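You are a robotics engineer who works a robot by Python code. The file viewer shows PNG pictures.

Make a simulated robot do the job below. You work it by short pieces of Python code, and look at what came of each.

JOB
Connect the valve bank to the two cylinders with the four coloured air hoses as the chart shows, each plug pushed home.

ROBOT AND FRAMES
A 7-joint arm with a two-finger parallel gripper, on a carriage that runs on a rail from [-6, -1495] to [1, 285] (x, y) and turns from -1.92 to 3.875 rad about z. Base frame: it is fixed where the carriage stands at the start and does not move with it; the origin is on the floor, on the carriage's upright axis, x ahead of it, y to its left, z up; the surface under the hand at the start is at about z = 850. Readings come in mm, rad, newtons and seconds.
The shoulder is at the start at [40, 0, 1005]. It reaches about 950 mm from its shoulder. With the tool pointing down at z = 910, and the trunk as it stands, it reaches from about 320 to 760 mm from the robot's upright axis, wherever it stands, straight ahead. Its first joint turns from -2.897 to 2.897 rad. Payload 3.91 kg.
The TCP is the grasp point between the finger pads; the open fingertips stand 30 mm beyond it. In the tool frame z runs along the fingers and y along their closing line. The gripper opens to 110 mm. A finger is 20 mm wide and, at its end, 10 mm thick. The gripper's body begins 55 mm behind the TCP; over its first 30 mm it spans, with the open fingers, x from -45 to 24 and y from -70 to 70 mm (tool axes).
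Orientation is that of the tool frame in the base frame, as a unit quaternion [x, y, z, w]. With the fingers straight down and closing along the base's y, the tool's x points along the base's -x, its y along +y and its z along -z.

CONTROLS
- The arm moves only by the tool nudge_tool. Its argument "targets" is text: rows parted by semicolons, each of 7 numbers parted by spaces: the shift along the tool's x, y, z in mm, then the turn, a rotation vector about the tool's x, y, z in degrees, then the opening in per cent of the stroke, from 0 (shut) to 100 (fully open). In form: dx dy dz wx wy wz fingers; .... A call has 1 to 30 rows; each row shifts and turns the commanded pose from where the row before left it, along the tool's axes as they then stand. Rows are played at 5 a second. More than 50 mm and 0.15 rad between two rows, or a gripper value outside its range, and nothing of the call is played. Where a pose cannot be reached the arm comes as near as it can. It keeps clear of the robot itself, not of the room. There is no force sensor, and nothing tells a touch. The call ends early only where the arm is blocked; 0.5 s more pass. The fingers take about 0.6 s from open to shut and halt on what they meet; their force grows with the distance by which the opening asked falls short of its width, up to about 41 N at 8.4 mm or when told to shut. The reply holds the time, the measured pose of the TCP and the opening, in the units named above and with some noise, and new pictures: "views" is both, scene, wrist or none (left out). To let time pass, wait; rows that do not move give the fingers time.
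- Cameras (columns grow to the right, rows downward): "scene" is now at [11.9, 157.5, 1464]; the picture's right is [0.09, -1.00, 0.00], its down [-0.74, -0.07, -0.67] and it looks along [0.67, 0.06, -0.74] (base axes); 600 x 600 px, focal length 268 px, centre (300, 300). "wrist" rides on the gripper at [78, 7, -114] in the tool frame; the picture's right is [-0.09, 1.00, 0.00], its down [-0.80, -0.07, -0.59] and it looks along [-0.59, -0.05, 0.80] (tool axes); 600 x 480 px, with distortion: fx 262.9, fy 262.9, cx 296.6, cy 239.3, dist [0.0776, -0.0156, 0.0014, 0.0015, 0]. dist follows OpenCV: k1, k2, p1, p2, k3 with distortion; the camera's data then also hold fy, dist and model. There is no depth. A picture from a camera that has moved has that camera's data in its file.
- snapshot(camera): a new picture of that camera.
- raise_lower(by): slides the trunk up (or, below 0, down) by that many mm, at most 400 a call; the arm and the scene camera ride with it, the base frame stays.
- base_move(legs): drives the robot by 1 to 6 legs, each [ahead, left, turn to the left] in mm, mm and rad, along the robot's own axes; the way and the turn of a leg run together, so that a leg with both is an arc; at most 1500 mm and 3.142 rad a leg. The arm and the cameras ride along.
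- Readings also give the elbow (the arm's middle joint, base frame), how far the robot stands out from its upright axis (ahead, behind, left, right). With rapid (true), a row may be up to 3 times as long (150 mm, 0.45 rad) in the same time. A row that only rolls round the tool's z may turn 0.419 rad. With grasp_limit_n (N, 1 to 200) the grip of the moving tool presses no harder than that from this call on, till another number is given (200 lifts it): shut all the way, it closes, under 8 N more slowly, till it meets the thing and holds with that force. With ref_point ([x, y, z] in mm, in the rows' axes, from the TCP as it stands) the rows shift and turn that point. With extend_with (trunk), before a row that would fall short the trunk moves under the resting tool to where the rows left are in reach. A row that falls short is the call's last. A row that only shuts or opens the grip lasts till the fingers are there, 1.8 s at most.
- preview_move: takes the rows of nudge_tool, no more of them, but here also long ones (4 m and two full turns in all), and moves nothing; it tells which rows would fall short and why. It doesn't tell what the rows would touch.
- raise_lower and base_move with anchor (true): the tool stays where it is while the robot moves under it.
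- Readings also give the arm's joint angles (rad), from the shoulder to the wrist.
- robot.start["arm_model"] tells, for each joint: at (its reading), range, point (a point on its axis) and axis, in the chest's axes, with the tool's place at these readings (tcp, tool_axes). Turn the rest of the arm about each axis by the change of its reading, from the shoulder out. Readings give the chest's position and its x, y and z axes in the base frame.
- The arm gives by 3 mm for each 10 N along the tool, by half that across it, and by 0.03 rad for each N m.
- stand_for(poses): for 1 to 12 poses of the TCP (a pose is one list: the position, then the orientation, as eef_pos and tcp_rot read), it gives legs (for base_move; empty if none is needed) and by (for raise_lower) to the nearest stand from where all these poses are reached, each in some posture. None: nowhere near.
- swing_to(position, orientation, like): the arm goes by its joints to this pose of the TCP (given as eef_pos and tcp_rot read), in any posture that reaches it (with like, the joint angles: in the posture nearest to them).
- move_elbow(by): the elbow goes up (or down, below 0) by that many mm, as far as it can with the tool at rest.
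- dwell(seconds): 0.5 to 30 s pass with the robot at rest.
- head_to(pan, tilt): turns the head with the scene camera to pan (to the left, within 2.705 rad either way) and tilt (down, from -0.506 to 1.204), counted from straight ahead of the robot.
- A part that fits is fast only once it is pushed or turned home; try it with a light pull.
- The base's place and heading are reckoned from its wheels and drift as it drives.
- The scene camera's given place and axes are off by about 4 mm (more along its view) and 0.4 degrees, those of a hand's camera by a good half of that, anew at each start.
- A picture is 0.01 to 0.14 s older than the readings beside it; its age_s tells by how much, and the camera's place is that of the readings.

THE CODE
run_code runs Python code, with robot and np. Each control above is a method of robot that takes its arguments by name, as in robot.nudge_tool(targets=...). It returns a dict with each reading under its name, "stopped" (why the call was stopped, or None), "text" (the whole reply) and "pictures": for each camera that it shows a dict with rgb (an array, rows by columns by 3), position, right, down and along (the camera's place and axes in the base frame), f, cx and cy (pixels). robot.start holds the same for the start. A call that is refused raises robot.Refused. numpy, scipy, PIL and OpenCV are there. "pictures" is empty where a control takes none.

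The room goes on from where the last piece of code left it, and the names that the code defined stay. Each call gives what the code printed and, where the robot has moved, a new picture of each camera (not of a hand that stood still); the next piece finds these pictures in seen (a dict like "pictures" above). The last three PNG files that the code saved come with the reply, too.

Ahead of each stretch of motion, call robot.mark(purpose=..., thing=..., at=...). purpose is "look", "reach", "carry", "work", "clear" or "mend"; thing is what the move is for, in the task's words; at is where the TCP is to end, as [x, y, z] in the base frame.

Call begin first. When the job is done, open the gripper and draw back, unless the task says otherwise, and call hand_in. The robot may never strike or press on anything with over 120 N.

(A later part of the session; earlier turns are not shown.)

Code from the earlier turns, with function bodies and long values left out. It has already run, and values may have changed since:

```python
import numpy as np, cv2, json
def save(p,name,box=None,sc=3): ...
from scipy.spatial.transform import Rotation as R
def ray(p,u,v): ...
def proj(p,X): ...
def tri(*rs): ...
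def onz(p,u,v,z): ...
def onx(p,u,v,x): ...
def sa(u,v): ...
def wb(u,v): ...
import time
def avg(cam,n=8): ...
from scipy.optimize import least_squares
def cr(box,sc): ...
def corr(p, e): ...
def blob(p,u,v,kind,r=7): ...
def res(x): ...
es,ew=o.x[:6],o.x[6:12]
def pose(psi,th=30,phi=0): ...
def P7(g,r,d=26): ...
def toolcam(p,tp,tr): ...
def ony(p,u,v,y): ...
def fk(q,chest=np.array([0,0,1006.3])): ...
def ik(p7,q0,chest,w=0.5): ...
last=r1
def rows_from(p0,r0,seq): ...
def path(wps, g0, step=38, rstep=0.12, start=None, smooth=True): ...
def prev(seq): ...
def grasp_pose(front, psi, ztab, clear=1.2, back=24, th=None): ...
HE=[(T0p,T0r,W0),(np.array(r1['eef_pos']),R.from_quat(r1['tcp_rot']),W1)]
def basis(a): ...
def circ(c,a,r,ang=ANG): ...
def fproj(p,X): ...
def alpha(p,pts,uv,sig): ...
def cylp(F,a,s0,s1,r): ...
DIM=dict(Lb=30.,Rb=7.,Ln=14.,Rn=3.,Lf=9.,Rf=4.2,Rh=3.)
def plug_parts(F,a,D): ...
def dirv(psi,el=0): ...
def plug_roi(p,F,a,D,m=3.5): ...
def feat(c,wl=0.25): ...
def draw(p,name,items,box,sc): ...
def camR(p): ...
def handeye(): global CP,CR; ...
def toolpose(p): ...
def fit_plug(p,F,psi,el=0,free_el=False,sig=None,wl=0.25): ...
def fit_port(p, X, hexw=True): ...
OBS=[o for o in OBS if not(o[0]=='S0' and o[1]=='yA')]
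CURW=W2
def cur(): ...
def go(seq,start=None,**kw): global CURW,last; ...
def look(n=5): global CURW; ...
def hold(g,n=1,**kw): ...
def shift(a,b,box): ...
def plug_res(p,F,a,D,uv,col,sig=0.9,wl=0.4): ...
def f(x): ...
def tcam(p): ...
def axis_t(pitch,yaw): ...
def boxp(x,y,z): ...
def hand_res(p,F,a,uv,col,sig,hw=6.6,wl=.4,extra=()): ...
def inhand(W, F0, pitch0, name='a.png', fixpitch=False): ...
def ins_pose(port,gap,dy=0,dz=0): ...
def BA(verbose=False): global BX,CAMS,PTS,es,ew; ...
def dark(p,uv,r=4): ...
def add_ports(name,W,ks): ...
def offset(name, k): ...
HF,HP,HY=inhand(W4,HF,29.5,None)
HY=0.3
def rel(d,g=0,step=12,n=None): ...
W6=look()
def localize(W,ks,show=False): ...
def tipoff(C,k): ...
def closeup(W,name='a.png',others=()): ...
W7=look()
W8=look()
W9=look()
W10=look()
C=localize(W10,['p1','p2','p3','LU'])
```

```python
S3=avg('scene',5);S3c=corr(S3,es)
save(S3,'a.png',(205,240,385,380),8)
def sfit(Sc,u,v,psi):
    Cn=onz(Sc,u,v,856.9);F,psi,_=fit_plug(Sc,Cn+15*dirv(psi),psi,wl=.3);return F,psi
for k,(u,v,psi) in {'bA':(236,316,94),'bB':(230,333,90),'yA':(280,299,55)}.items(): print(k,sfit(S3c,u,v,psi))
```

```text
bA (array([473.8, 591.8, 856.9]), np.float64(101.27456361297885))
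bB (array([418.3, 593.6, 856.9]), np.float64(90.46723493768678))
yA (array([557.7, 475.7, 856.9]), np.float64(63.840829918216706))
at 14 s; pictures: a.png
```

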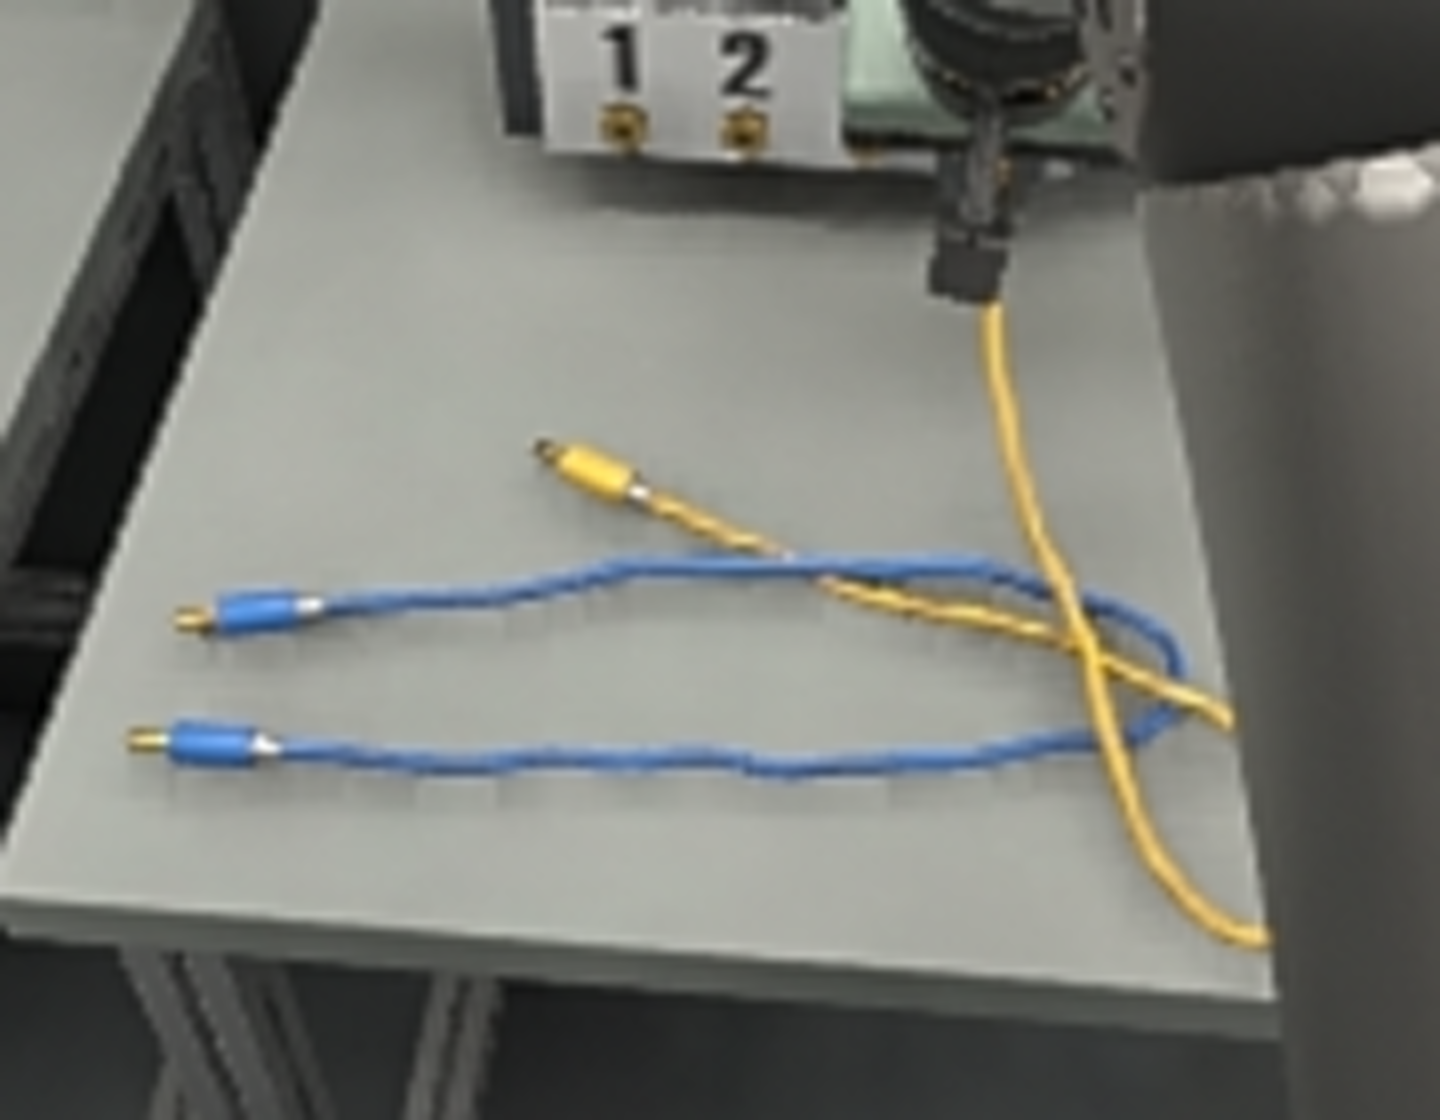

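```python
C0=CAMS['W0']
H={'green':[(556,604),(480,606),(400,605),(350,603),(300,612),(260,612),(225,598),(210,577),(225,558),(260,551),(305,557),(340,553),(440,559),(545,561)],
'red':[(575,377),(480,406),(390,435),(340,465),(260,483),(220,465),(199,430),(210,415),(270,400),(330,382),(380,372),(430,352),(538,296)],
'blue':[(1170,306),(1070,320),(1010,338),(880,353),(820,368),(760,358),(728,335),(728,295),(750,277),(830,257),(930,243),(975,244),(1050,233),(1100,218),(1204,207)]}
for k,v in H.items():
    X=np.array([onz(C0,*wb(*q),853) for q in v]);print(k,round(np.linalg.norm(np.diff(X,axis=0),axis=1).sum()),np.round(X[:,:2]).astype(int).tolist())
Fb,psib=np.array([473.5,593,856.9]),100
gp,gr=grasp_pose(Fb,psib,850.2,back=24.5);pre=gp+[0,0,55]-12*dirv(psib)
p0,r0=cur();p0=p0+[-3,0,0]
seq=[(p0+[1.5,0,0],r0,13),(p0+[3,0,0],r0,24),(p0+[3,0,0],r0,24)]
seq+=path([(p0+[-12,0,32],r0,25),(np.array([580,420,990.]),pose(35,26),28),(pre,gr,28)],24,start=(p0+[3,0,0],r0),step=34,rstep=.125)
print(len(seq),robot.preview_move(targets=rows_from(p0,r0,seq))['text']);print(pre)
```

```text
green 641 [[696, 57], [692, -15], [684, -89], [678, -133], [684, -183], [681, -219], [662, -241], [639, -242], [620, -218], [616, -185], [625, -150], [623, -118], [637, -34], [647, 60]]
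red 646 [[485, 127], [502, 48], [519, -30], [541, -80], [552, -151], [535, -173], [505, -173], [494, -158], [486, -107], [476, -57], [471, -17], [459, 25], [428, 115]]
blue 663 [[477, 558], [479, 492], [487, 452], [488, 359], [494, 314], [483, 269], [465, 247], [438, 250], [428, 266], [421, 322], [419, 389], [423, 419], [422, 467], [417, 497], [419, 561]]
21 every row is in reach
[480.5 553.5 937.8]
at 14 s; pictures: scene, wrist
```

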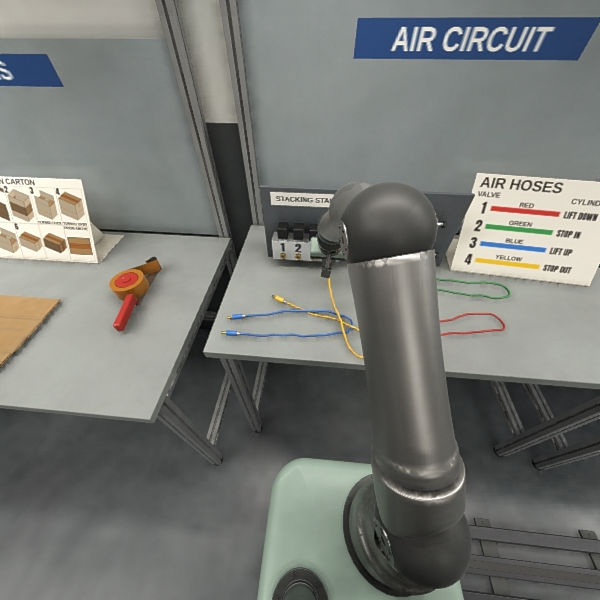

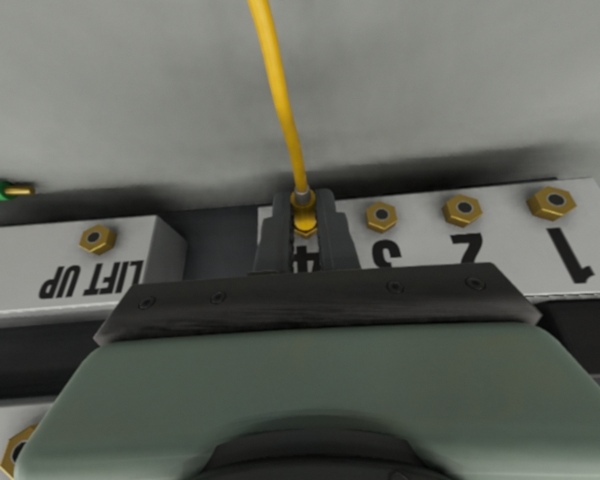

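```python
def truepose(C):
    T=tcam(C);Rw=camR(C)*camR(T).inv();return C['position']-Rw.apply(T['position']),Rw
p6,r6=truepose(CAMS['W6']);CMD=[p6+[14.8,-.8,1.2],r6];print(CMD[0])
def cur(): return CMD[0].copy(),CMD[1]
def meas():
    p,r=toolpose(CURW);return (p+np.array(last['eef_pos']))/2,r
def go(seq,**kw):
    global last,CURW,CMD
    last=robot.nudge_tool(targets=rows_from(*cur(),seq),views='wrist',**kw)
    CURW=last['pictures']['wrist'];HE.append((np.array(last['eef_pos']),R.from_quat(last['tcp_rot']),{k:v for k,v in CURW.items() if k!='rgb'}))
    CMD=[np.array(seq[-1][0],float),seq[-1][1]]
    p,r=meas();print('t',last['t'],'stopped',last['stopped'],'pos',p,'err',np.round(p-seq[-1][0],2).tolist(),'rot err',np.round(np.degrees((r*seq[-1][1].inv()).as_rotvec()),2).tolist(),'w',last['gripper_width'],'q',last['joint angles'],'elbow',last['elbow'],'chest',last['chest position'][2],last['chest axes'][0][2])
    if last['stopped']: print(last['text'])
    return last
def release_rows(unload=(3,0,0),g=24):
    p,r=cur();p=p+unload;return [(p,r,0),(p,r,g)],(p,r)
seq,st=release_rows()
seq+=path([(st[0]+[-14,0,32],st[1],25),(np.array([580,420,990.]),pose(35,26),28),(pre,gr,28)],24,start=st,step=34,rstep=.125)
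robot.mark(purpose="clear",thing="yellow hose plug in port 4",at=(st[0]+[-14,0,32]).tolist())
go(seq[:2])
robot.mark(purpose="reach",thing="blue hose plug",at=gp.tolist())
go(seq[2:])
W11=look();W11c=corr(W11,ew)
def wfit(Wc,F,psi,name='a.png',free_el=False):
    F,psi,el=fit_plug(Wc,np.array([F[0],F[1],ZP]),psi,wl=.4,free_el=free_el);F,psi,el=fit_plug(Wc,F,psi,el,wl=.4,free_el=free_el);c=fproj(Wc,F-15*dirv(psi))[0].astype(int);c=np.clip(c,[45,45],[555,435])
    if name: draw(Wc,name,plug_parts(F,dirv(psi,el),DIM)[:3],(c[0]-45,c[1]-45,c[0]+45,c[1]+45),8)
    print('plug',F,round(psi,1),round(el,1));return F,psi,el
ZP=857.0
Fb,psib,_=wfit(W11c,Fb,psib)
```

```text
[667.9 323.1 926.8]
t 14.7 stopped None pos [670.2 323.4 927.3] err [-0.67, 0.31, 0.53] rot err [-0.03, 0.19, 0.09] w 26.7 q [-0.387, 0.592, -0.215, 1.663, -0.012, 0.41, 0.267] elbow [266.1, 281.6, 1302.8] chest 1004.2 0.0
t 18.8 stopped None pos [478.9 552.4 938.2] err [-1.61, -1.07, 0.37] rot err [0.28, -0.0, 0.07] w 31.1 q [-0.066, 0.597, 0.632, 1.723, 0.096, 0.735, -1.232] elbow [278.6, 238.3, 1301.0] chest 1004.2 0.0
plug [471.9 592.2 857. ] 102.6 -0.0
at 19 s; pictures: scene, wrist, a.png
```

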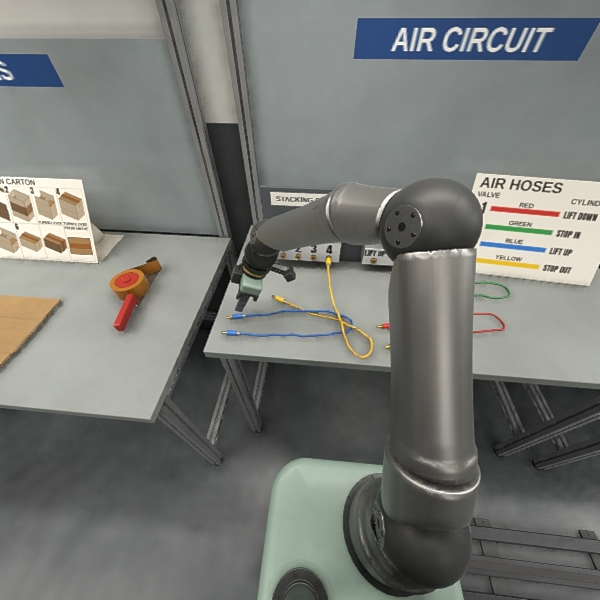

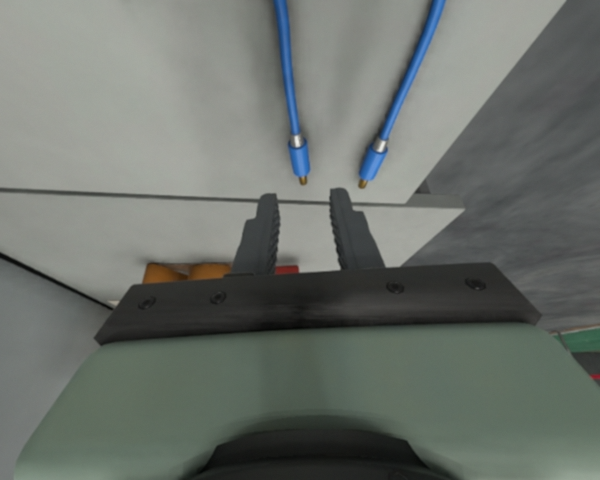

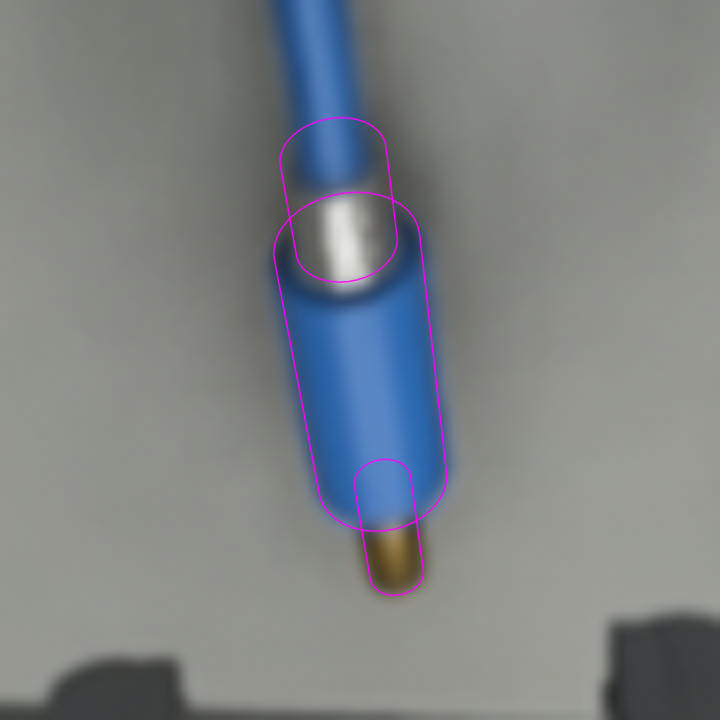

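```python
print(wfit(W11c,(418,595),90,None))
def grasp(W,F,psi,thing,g=26,th=None,clear=1.3,back=24.5):
    gp,gr=grasp_pose(F,psi,850.3,clear=clear,back=back,th=th)
    d=cur()[0]-toolpose(W)[0];d[2]=(cur()[0][2]-meas()[0][2])*.5
    robot.mark(purpose="reach",thing=thing,at=gp.tolist())
    seq=path([(gp+d,gr,g)],28,step=22)
    go(seq+[(seq[-1][0],seq[-1][1],0)])
def measure_hand(W,pitch0=25,name='a.png'):
    global HF,HP,HY
    tp,tr=meas();tp=(2*tp+cur()[0])/3
    # start guess from the nominal grasp, at the measured height over the bench
    a=axis_t(pitch0,0);F0=np.array([10,0,30.])+24.5*a;up=tr.inv().apply([0,0,1.])
    F0=F0+up*(ZP-(tp+tr.apply(F0))[2]);F0[1]=0
    HF,HP,HY=inhand(W,F0,pitch0,name)
grasp(W11,Fb,psib,"blue hose plug")
W12=look();measure_hand(W12)
```

```text
plug [416.7 594.3 857. ] 91.5 -0.0
(array([416.7, 594.3, 857. ]), np.float64(91.47923257640015), np.float64(-0.005708530771398161))
t 20.6 stopped None pos [477.7 564.6 883. ] err [-2.57, -1.47, 0.13] rot err [0.31, 0.25, 0.15] w 12.4 q [-0.108, 0.71, 0.611, 1.719, 0.051, 0.654, -1.262] elbow [307.8, 252.5, 1273.8] chest 1004.2 0.0
in hand F [-14.42, -0.01, 35.85] tip [-27.17, -0.09, 42.08] pitch 26.0 yaw -0.3 slide 0.07
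at 21 s; pictures: scene, wrist, a.png
```

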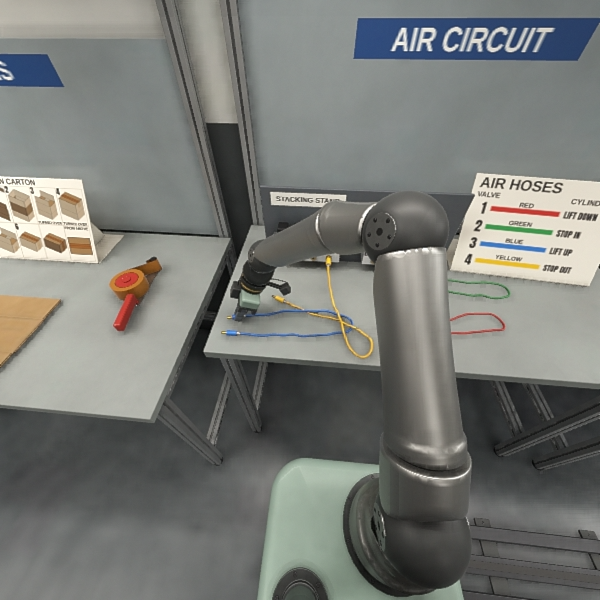

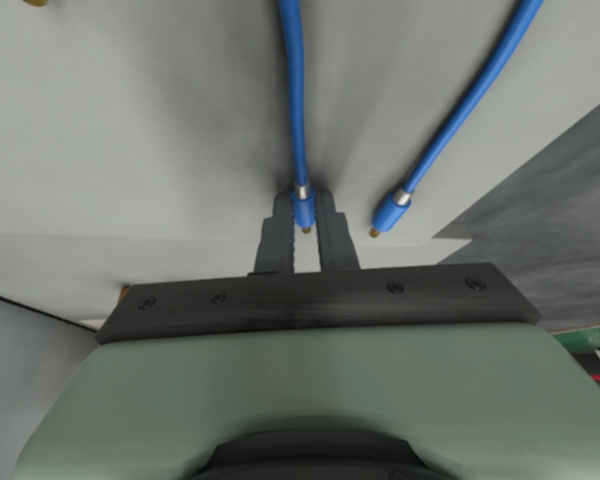

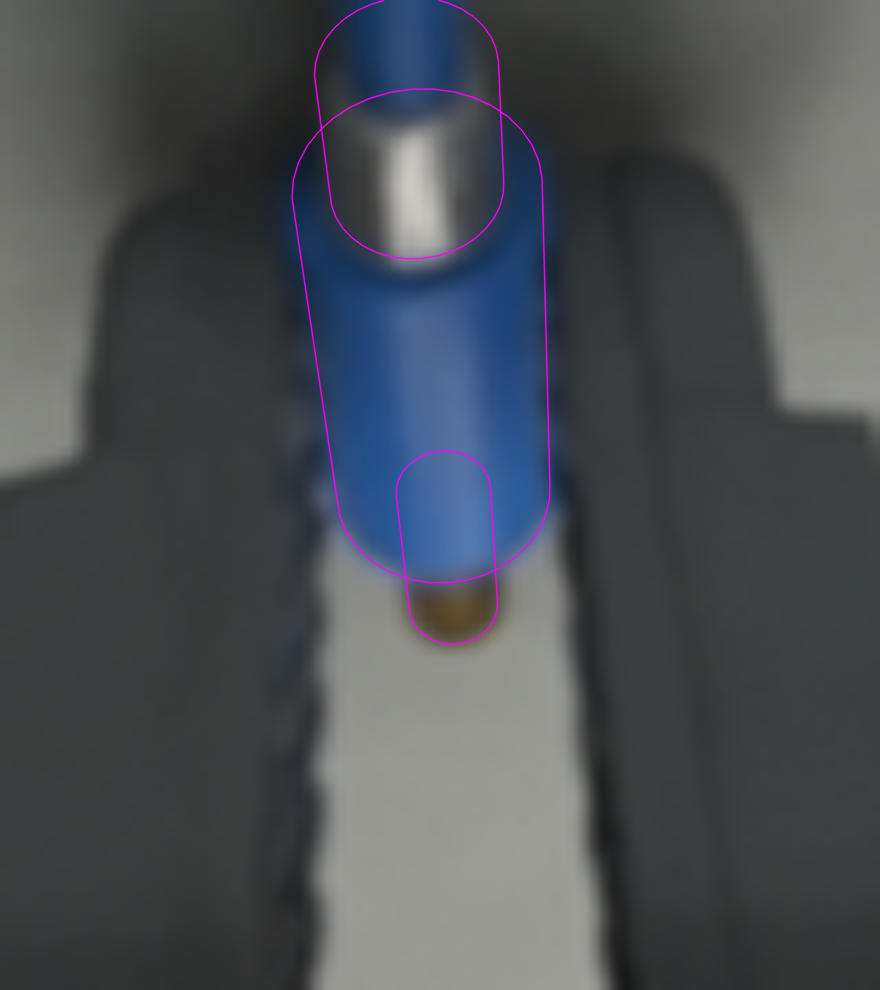

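```python
wfit(corr(W12,ew),(417,594.6),90.5,None)
HP=25.6
ip,ir=ins_pose(PTS['LU'],22,dz=.3)
p0,r0=cur()
seq=path([(p0+[8,-2,32],pose(98,25),0),(np.array([545,520,965.]),pose(78,25),0),(np.array([600,430,985.]),pose(55,25),0),(np.array([612,305,985.]),pose(25,25),0),(np.array([612,200,945.]),pose(4,25.5),0),(ip,ir,0)],0,step=27,rstep=.11);prev(seq)
robot.mark(purpose="carry",thing="blue hose plug to LIFT UP",at=ip.tolist())
go(seq)
W13=look()
closeup(W13,others=[W12])
PTS['SO']=np.array([699.,178,1017]);PTS['SI']=np.array([699.,78,1017])
draw(corr(W13,ew),'b.png',[PTS[k][None] for k in('p3','LD','LU','SO','SI')],(0,130,600,480),2.5);
```

```text
plug [416.9 593.7 857. ] 91.7 -0.0
21 every row is in reach
t 25.3 stopped None pos [634.5 177.1 928.8] err [0.27, -0.33, -1.82] rot err [0.19, 0.24, 0.32] w 12.4 q [0.009, 0.487, -0.051, 1.805, 0.127, 0.412, -0.162] elbow [253.1, 194.7, 1325.3] chest 1004.2 0.0
at 25 s; pictures: scene, wrist, a.png, b.png
```

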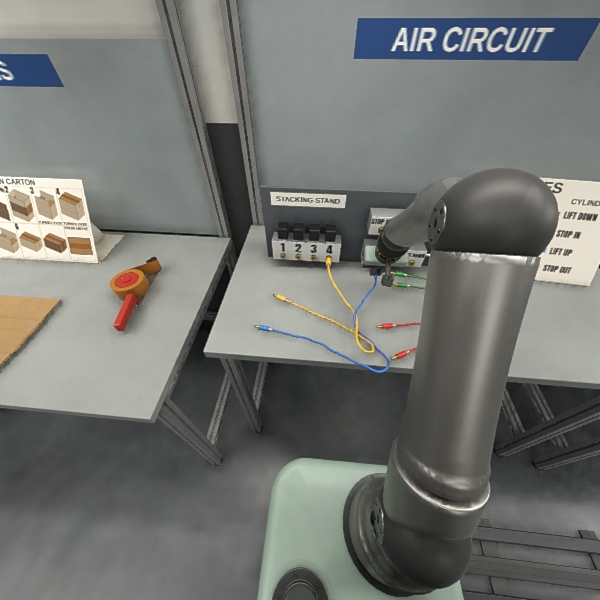

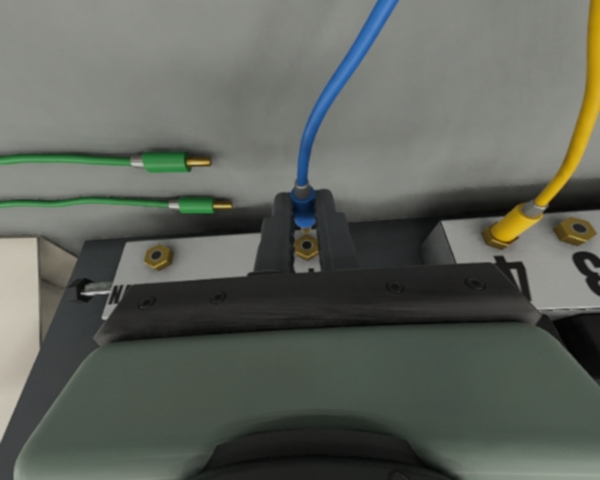

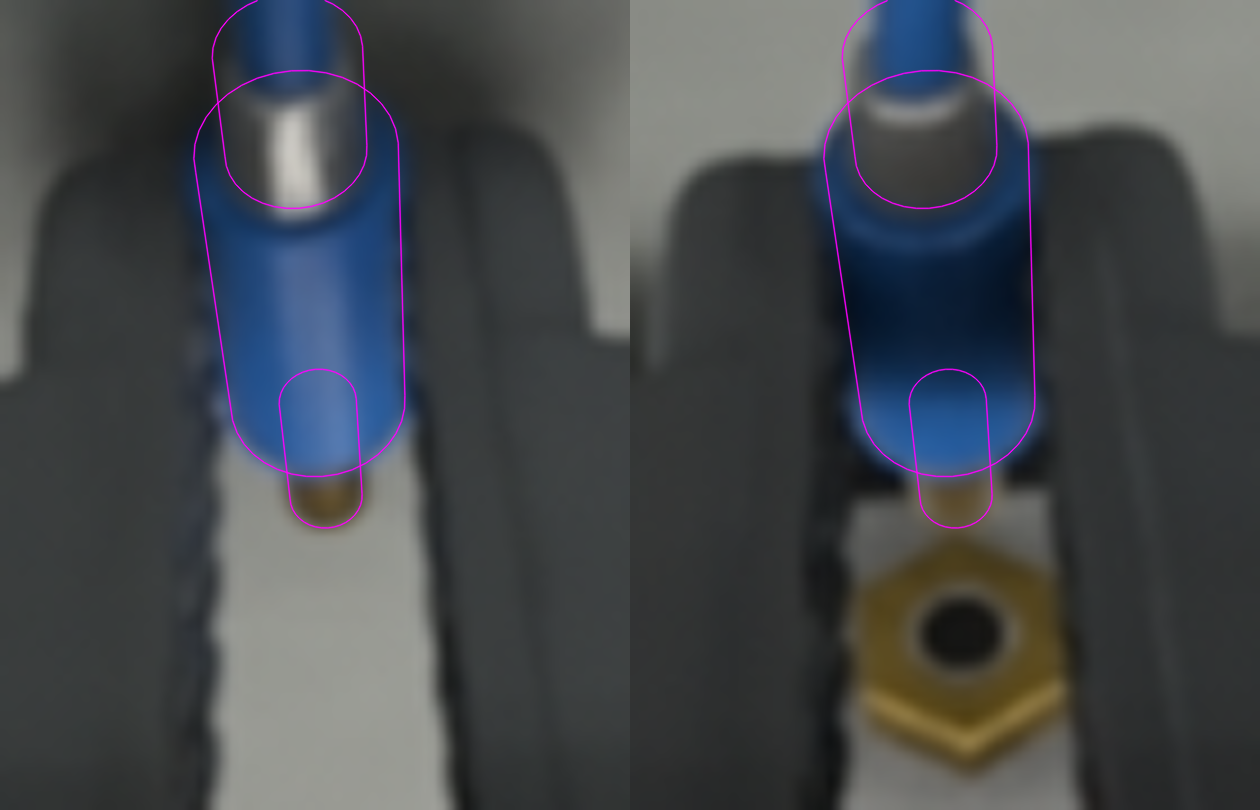

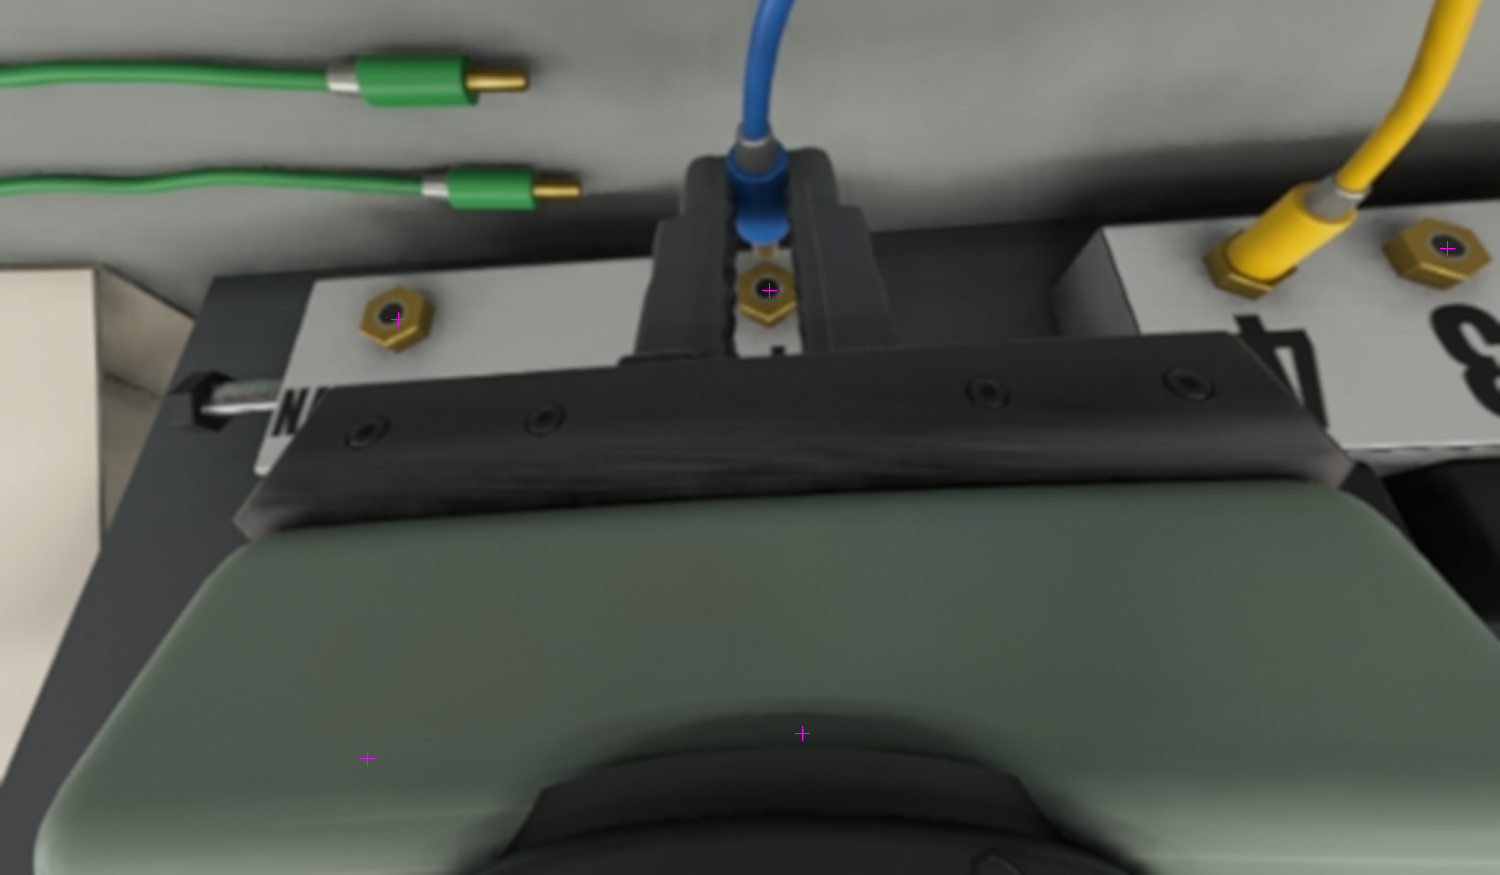

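```python
add_ports('W13',W13,['p3','LU','LD'])
W13c=corr(W13,ew)
for k,ps in(('gA',82),('gB',85)):
    Fk,psi,_=wfit(W13c,PTS[k]+15*dirv(ps),ps,None);OBS.append(('W13',k,fproj(W13c,Fk-14.9*dirv(psi))[0],.3))
OBS=[o for o in OBS if not(o[0]=='W5' and o[1]=='gA')]
handeye();BA(True)
print(offset('W13','LU'))
```

```text
p3 [578.8 227.9] [0.28, -1.1]
LU [306.4 244.9] [-0.98, -0.86]
LD [155.9 254.9] [-3.17, -2.25]
plug [701.   97.7 857. ] 82.8 0.0
plug [648.5  98.  857. ] 86.8 0.0
cost 101.6 n 135 ew [-3.65, -0.4, -1.61, 0.28, -0.07, 0.02] [0.25, 0.53, 0.67, 0.1, 0.08, 0.06]
last view corr [0.44, 0.17, -0.02, -0.0, -0.14, 0.0]
LD [700.73, 57.64, 904.05] [1.02, 0.73, 0.79] [('W13', [1.3, 1.2])]
LU [698.95, 177.41, 904.07] [0.84, 0.44, 0.79] [('W5', [0.6, 0.0])]
bA [474.59, 577.48, 857.0] [0.63, 0.63, 0.83] [('W2', [0.5, -0.0])]
bB [417.82, 579.63, 856.99] [0.62, 0.63, 0.83] [('W2', [0.8, -0.1])]
gA [699.63, 84.0, 857.06] [1.27, 0.72, 0.85] [('S0', [-0.3, -0.5]), ('W0', [-0.1, 0.7]), ('W13', [0.4, -0.5])]
gB [646.05, 84.7, 857.12] [1.11, 0.74, 0.85] [('W13', [-0.5, -2.9])]
p1 [701.48, 473.51, 903.59] [0.75, 0.47, 0.72] []
p2 [701.22, 423.19, 903.59] [0.72, 0.41, 0.72] []
p3 [700.97, 372.88, 903.58] [0.71, 0.37, 0.72] []
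p4 [700.74, 322.57, 903.58] [0.74, 0.37, 0.72] []
rA [478.33, 152.09, 857.0] [0.77, 0.63, 0.85] []
rB [417.66, 139.24, 857.0] [0.74, 0.67, 0.85] []
yA [545.47, 445.03, 857.06] [0.68, 0.43, 0.85] []
yB [508.67, 475.92, 858.94] [0.78, 0.62, 1.2] [('S0', [-0.4, -0.6])]
(array([21.3, -0.5,  1.5]), array([ 1.,  0., -0.]))
at 25 s; pictures: none, as the robot has not moved
```

```python
_ls=least_squares
def BAfull(verbose=False):
    global least_squares
    def ls(f,x0,**kw):
        o=_ls(f,x0,method='lm',max_nfev=len(x0)*8);return _ls(f,o.x,loss='soft_l1',f_scale=2,x_scale='jac',max_nfev=15)
    least_squares=ls
    try: BA(verbose)
    finally: least_squares=_ls
t0=time.time();BAfull(True);print(time.time()-t0)
print(offset('W13','LU'))
```

```text
cost 48.9 n 135 ew [-3.62, -0.52, -1.89, 0.31, -0.06, 0.09] [0.25, 0.53, 0.67, 0.1, 0.08, 0.06]
last view corr [0.22, 0.23, 0.15, 0.01, -0.0, -0.01]
LD [698.44, 57.51, 903.26] [0.91, 0.7, 0.78] [('W1', [-0.3, -0.9])]
LU [699.13, 177.58, 903.27] [0.79, 0.44, 0.77] []
bA [473.92, 577.71, 857.38] [0.63, 0.62, 0.84] []
bB [417.14, 579.96, 857.35] [0.62, 0.62, 0.84] []
gA [697.84, 84.29, 857.43] [1.2, 0.7, 0.85] [('S0', [-0.3, -0.5]), ('W0', [-0.1, 0.7])]
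gB [646.85, 84.45, 857.45] [0.99, 0.67, 0.86] [('S0', [0.2, -0.6]), ('W1', [0.2, 0.9])]
p1 [700.92, 473.46, 903.52] [0.74, 0.47, 0.73] []
p2 [700.54, 423.21, 903.52] [0.71, 0.41, 0.73] []
p3 [700.16, 372.96, 903.52] [0.71, 0.37, 0.73] []
p4 [699.77, 322.73, 903.52] [0.73, 0.38, 0.73] []
rA [477.07, 152.66, 857.39] [0.75, 0.63, 0.86] []
rB [416.45, 139.9, 857.39] [0.72, 0.67, 0.86] []
yA [544.52, 445.23, 857.43] [0.67, 0.43, 0.85] []
yB [507.87, 476.2, 859.21] [0.77, 0.61, 1.18] [('S0', [-0.4, -0.6])]
5.71379280090332
(array([21.9, -0.5,  0.9]), array([ 1.,  0., -0.]))
at 25 s; pictures: none, as the robot has not moved
```

```python
ZP=857.3
HF,HP_,HY_=inhand(W12,HF+[0,0,-.3],25.6,None);HY=HY_
off,ax=offset('W13','LU');print(off,np.round(ax,3).tolist())
robot.mark(purpose="work",thing="blue hose plug into LIFT UP",at=(cur()[0]+off+[14,0,0]).tolist())
go(rel(off-[4.5,0,0],step=7))
W14=look();C=localize(W14,['LD']);print(tipoff(C,'LU'));closeup(W14)
draw(C,'b.png',[circ(PTS['LU'],np.array([1.,0,0]),3.7)],(270,175,340,265),9);
```

```text
in hand F [-14.1, -0.02, 35.6] tip [-26.84, -0.11, 41.87] pitch 26.2 yaw -0.3 slide -0.26
[22.3 -0.4  0.8] [1.0, 0.005, -0.005]
t 26.5 stopped None pos [652.1 177.3 931.2] err [0.1, 0.37, -0.19] rot err [0.28, 0.23, 0.38] w 12.4 q [-0.023, 0.522, -0.093, 1.737, 0.171, 0.449, -0.194] elbow [263.1, 203.0, 1316.0] chest 1003.9 -0.0001
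loc corr [-0.03, -0.03, -0.02, -0.0, 0.0, -0.0] res px [-0.0, -0.0]
[ 4.2 -0.9 -1.7]
at 27 s; pictures: scene, wrist, a.png, b.png
```

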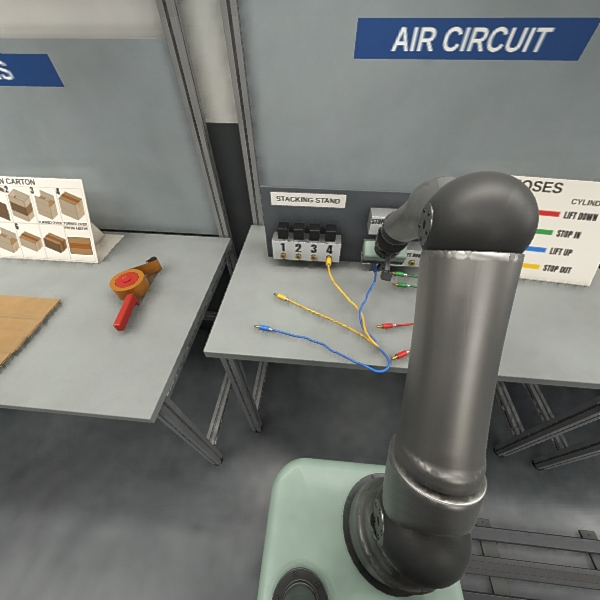

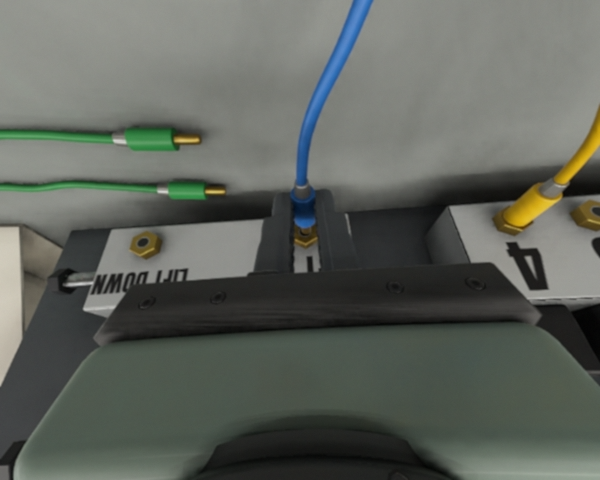

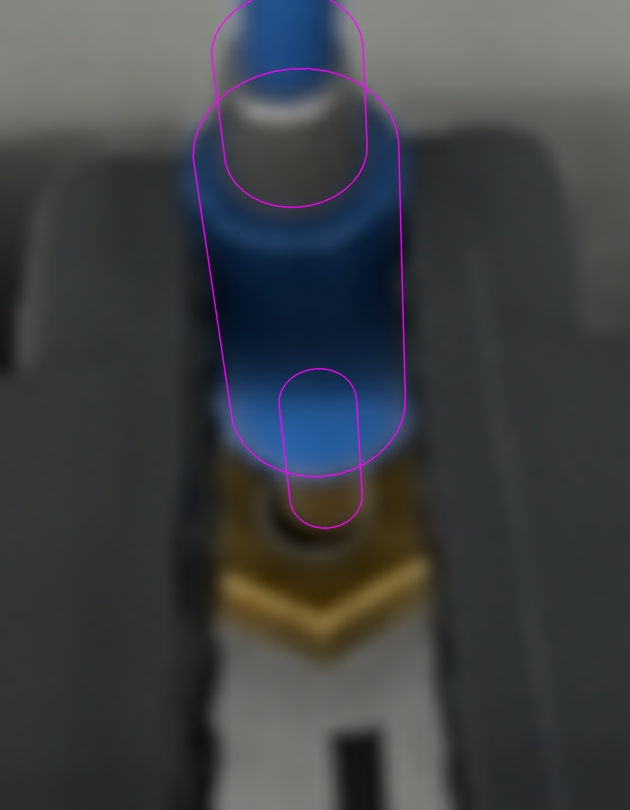

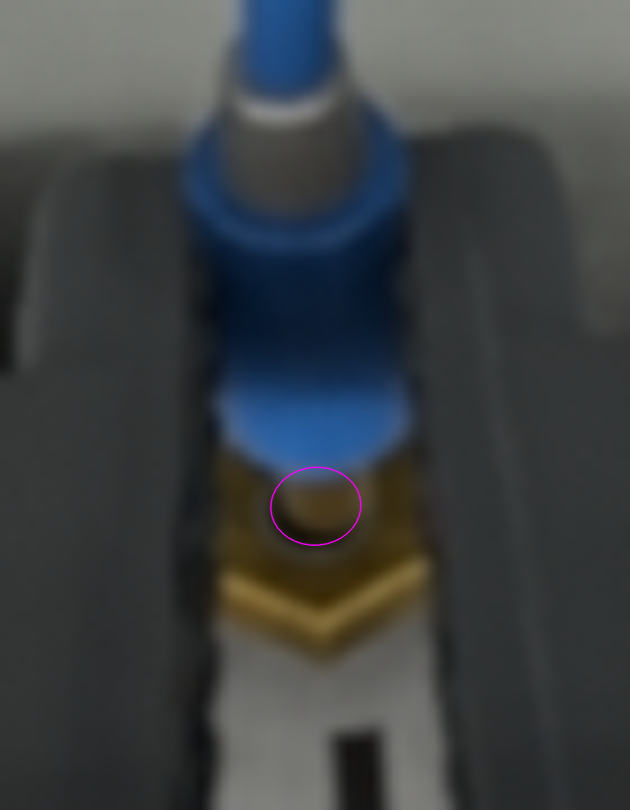

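```python
def push(off,over=6.5,up=np.array([0,0,1.])):
    global NEUT
    p,r=cur();g=off[0];lat=np.array([0,off[1],off[2]])
    seq=[(p+lat+[g*.35,0,0],r,0)]+[(p+lat+[g+x,0,0],r,0) for x in (0.5,4.5,9,13.5)]+[(p+lat+[g+13.6+over*f,0,0]-up*over*f*.22,r,0) for f in(.6,1)]
    NEUT=p+lat+[g+13.6,0,0]
    go(seq)
push(np.array([4.2,-.8,-1.2]))
W15=look();C=localize(W15,['LD']);print(tipoff(C,'LU'));closeup(W15,others=[W14]);print(shift(W14,W15,(290,182,320,202)))
```

```text
t 31.0 stopped None pos [671.4 176.6 929.6] err [-4.98, 0.47, 0.85] rot err [0.33, 0.85, 0.35] w 12.4 q [-0.024, 0.572, -0.096, 1.651, 0.166, 0.494, -0.183] elbow [277.3, 200.8, 1302.0] chest 1004.6 0.0011
loc corr [0.24, 0.15, 0.17, -0.0, -0.01, 0.01] res px [0.0, 0.0]
[-14.7   0.2  -0.1]
[3.930000066757202, -1.409999966621399]
at 31 s; pictures: scene, wrist, a.png
```

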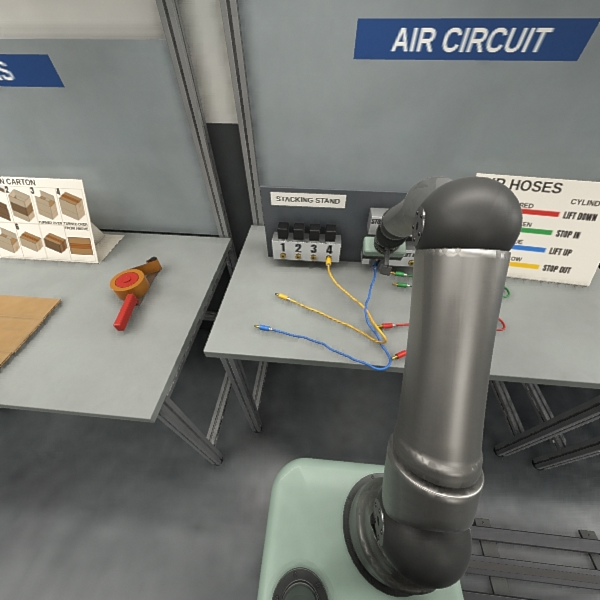

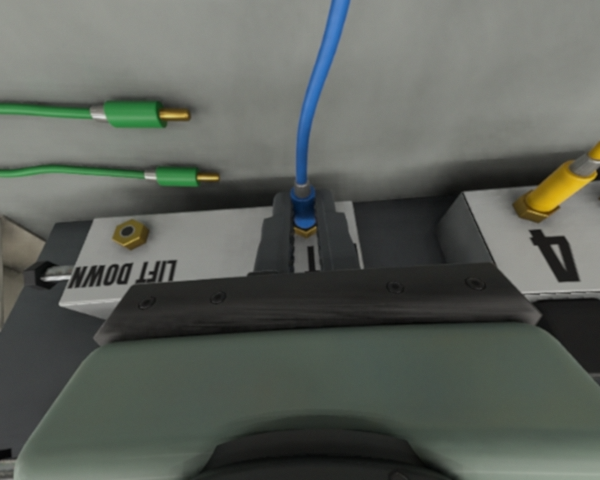

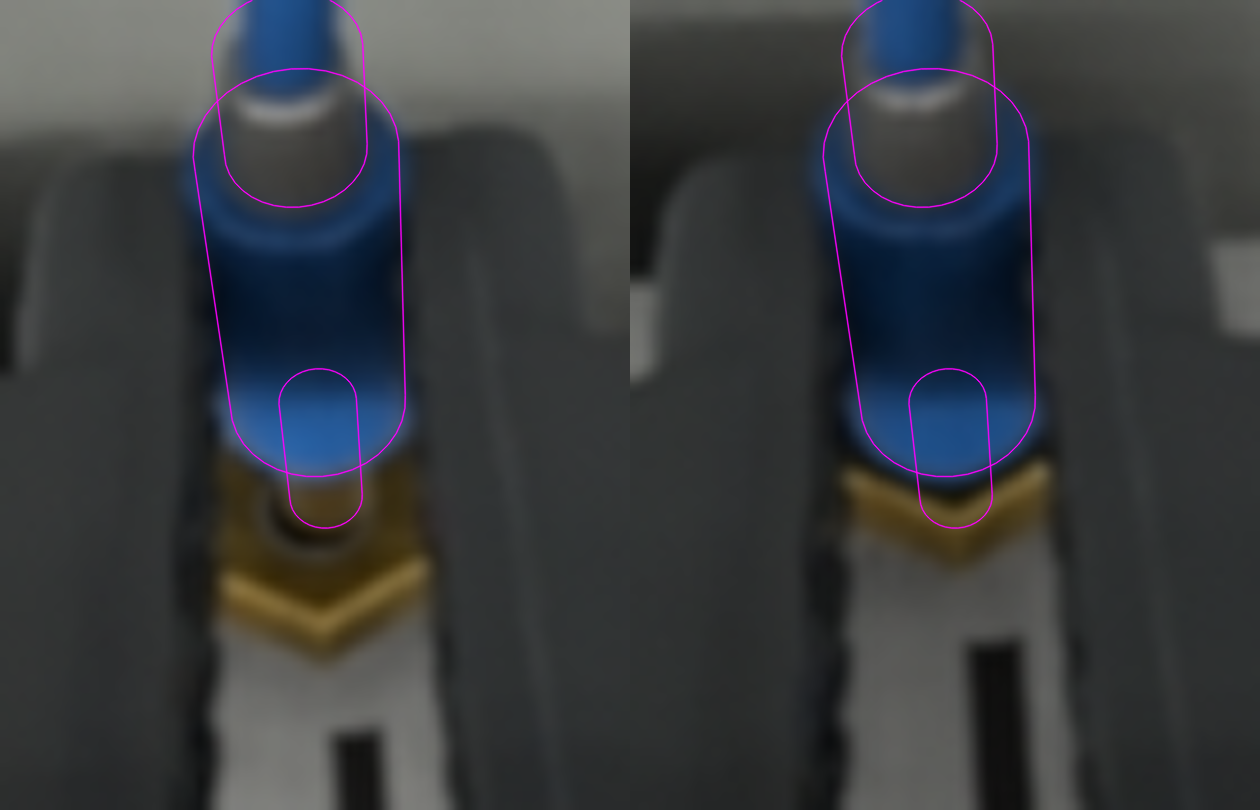

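```python
def press_pull(extra=1.5,pull=3.2,up=np.array([0,0,1.])):
    global NEUT
    p,r=cur();NEUT=np.array([meas()[0][0],NEUT[1],NEUT[2]])
    seq=[(p+[extra,0,0]-up*extra*.22,r,0)] if extra else []
    seq+=[(NEUT+[1,0,0],r,0),(NEUT+[-pull,0,0]+up*.22*pull,r,0)]
    go(seq)
robot.mark(purpose="work",thing="light pull on blue plug in LIFT UP",at=meas()[0].tolist())
press_pull()
W16=look();C=localize(W16,['LD']);print(tipoff(C,'LU'));closeup(W16,others=[W15])
S4=avg('scene',4);save(S4,'b.png',(240,240,430,385),8)
```

```text
t 31.9 stopped None pos [671.  176.9 929.8] err [2.86, 0.7, -1.14] rot err [0.33, -0.06, 0.58] w 12.4 q [-0.017, 0.56, -0.089, 1.672, 0.171, 0.466, -0.192] elbow [274.4, 201.5, 1306.0] chest 1004.9 -0.0008
loc corr [-0.4, -0.3, -0.24, 0.0, 0.01, -0.02] res px [-0.0, -0.0]
[-14.3  -0.   -0.6]
at 32 s; pictures: scene, wrist, a.png, b.png
```

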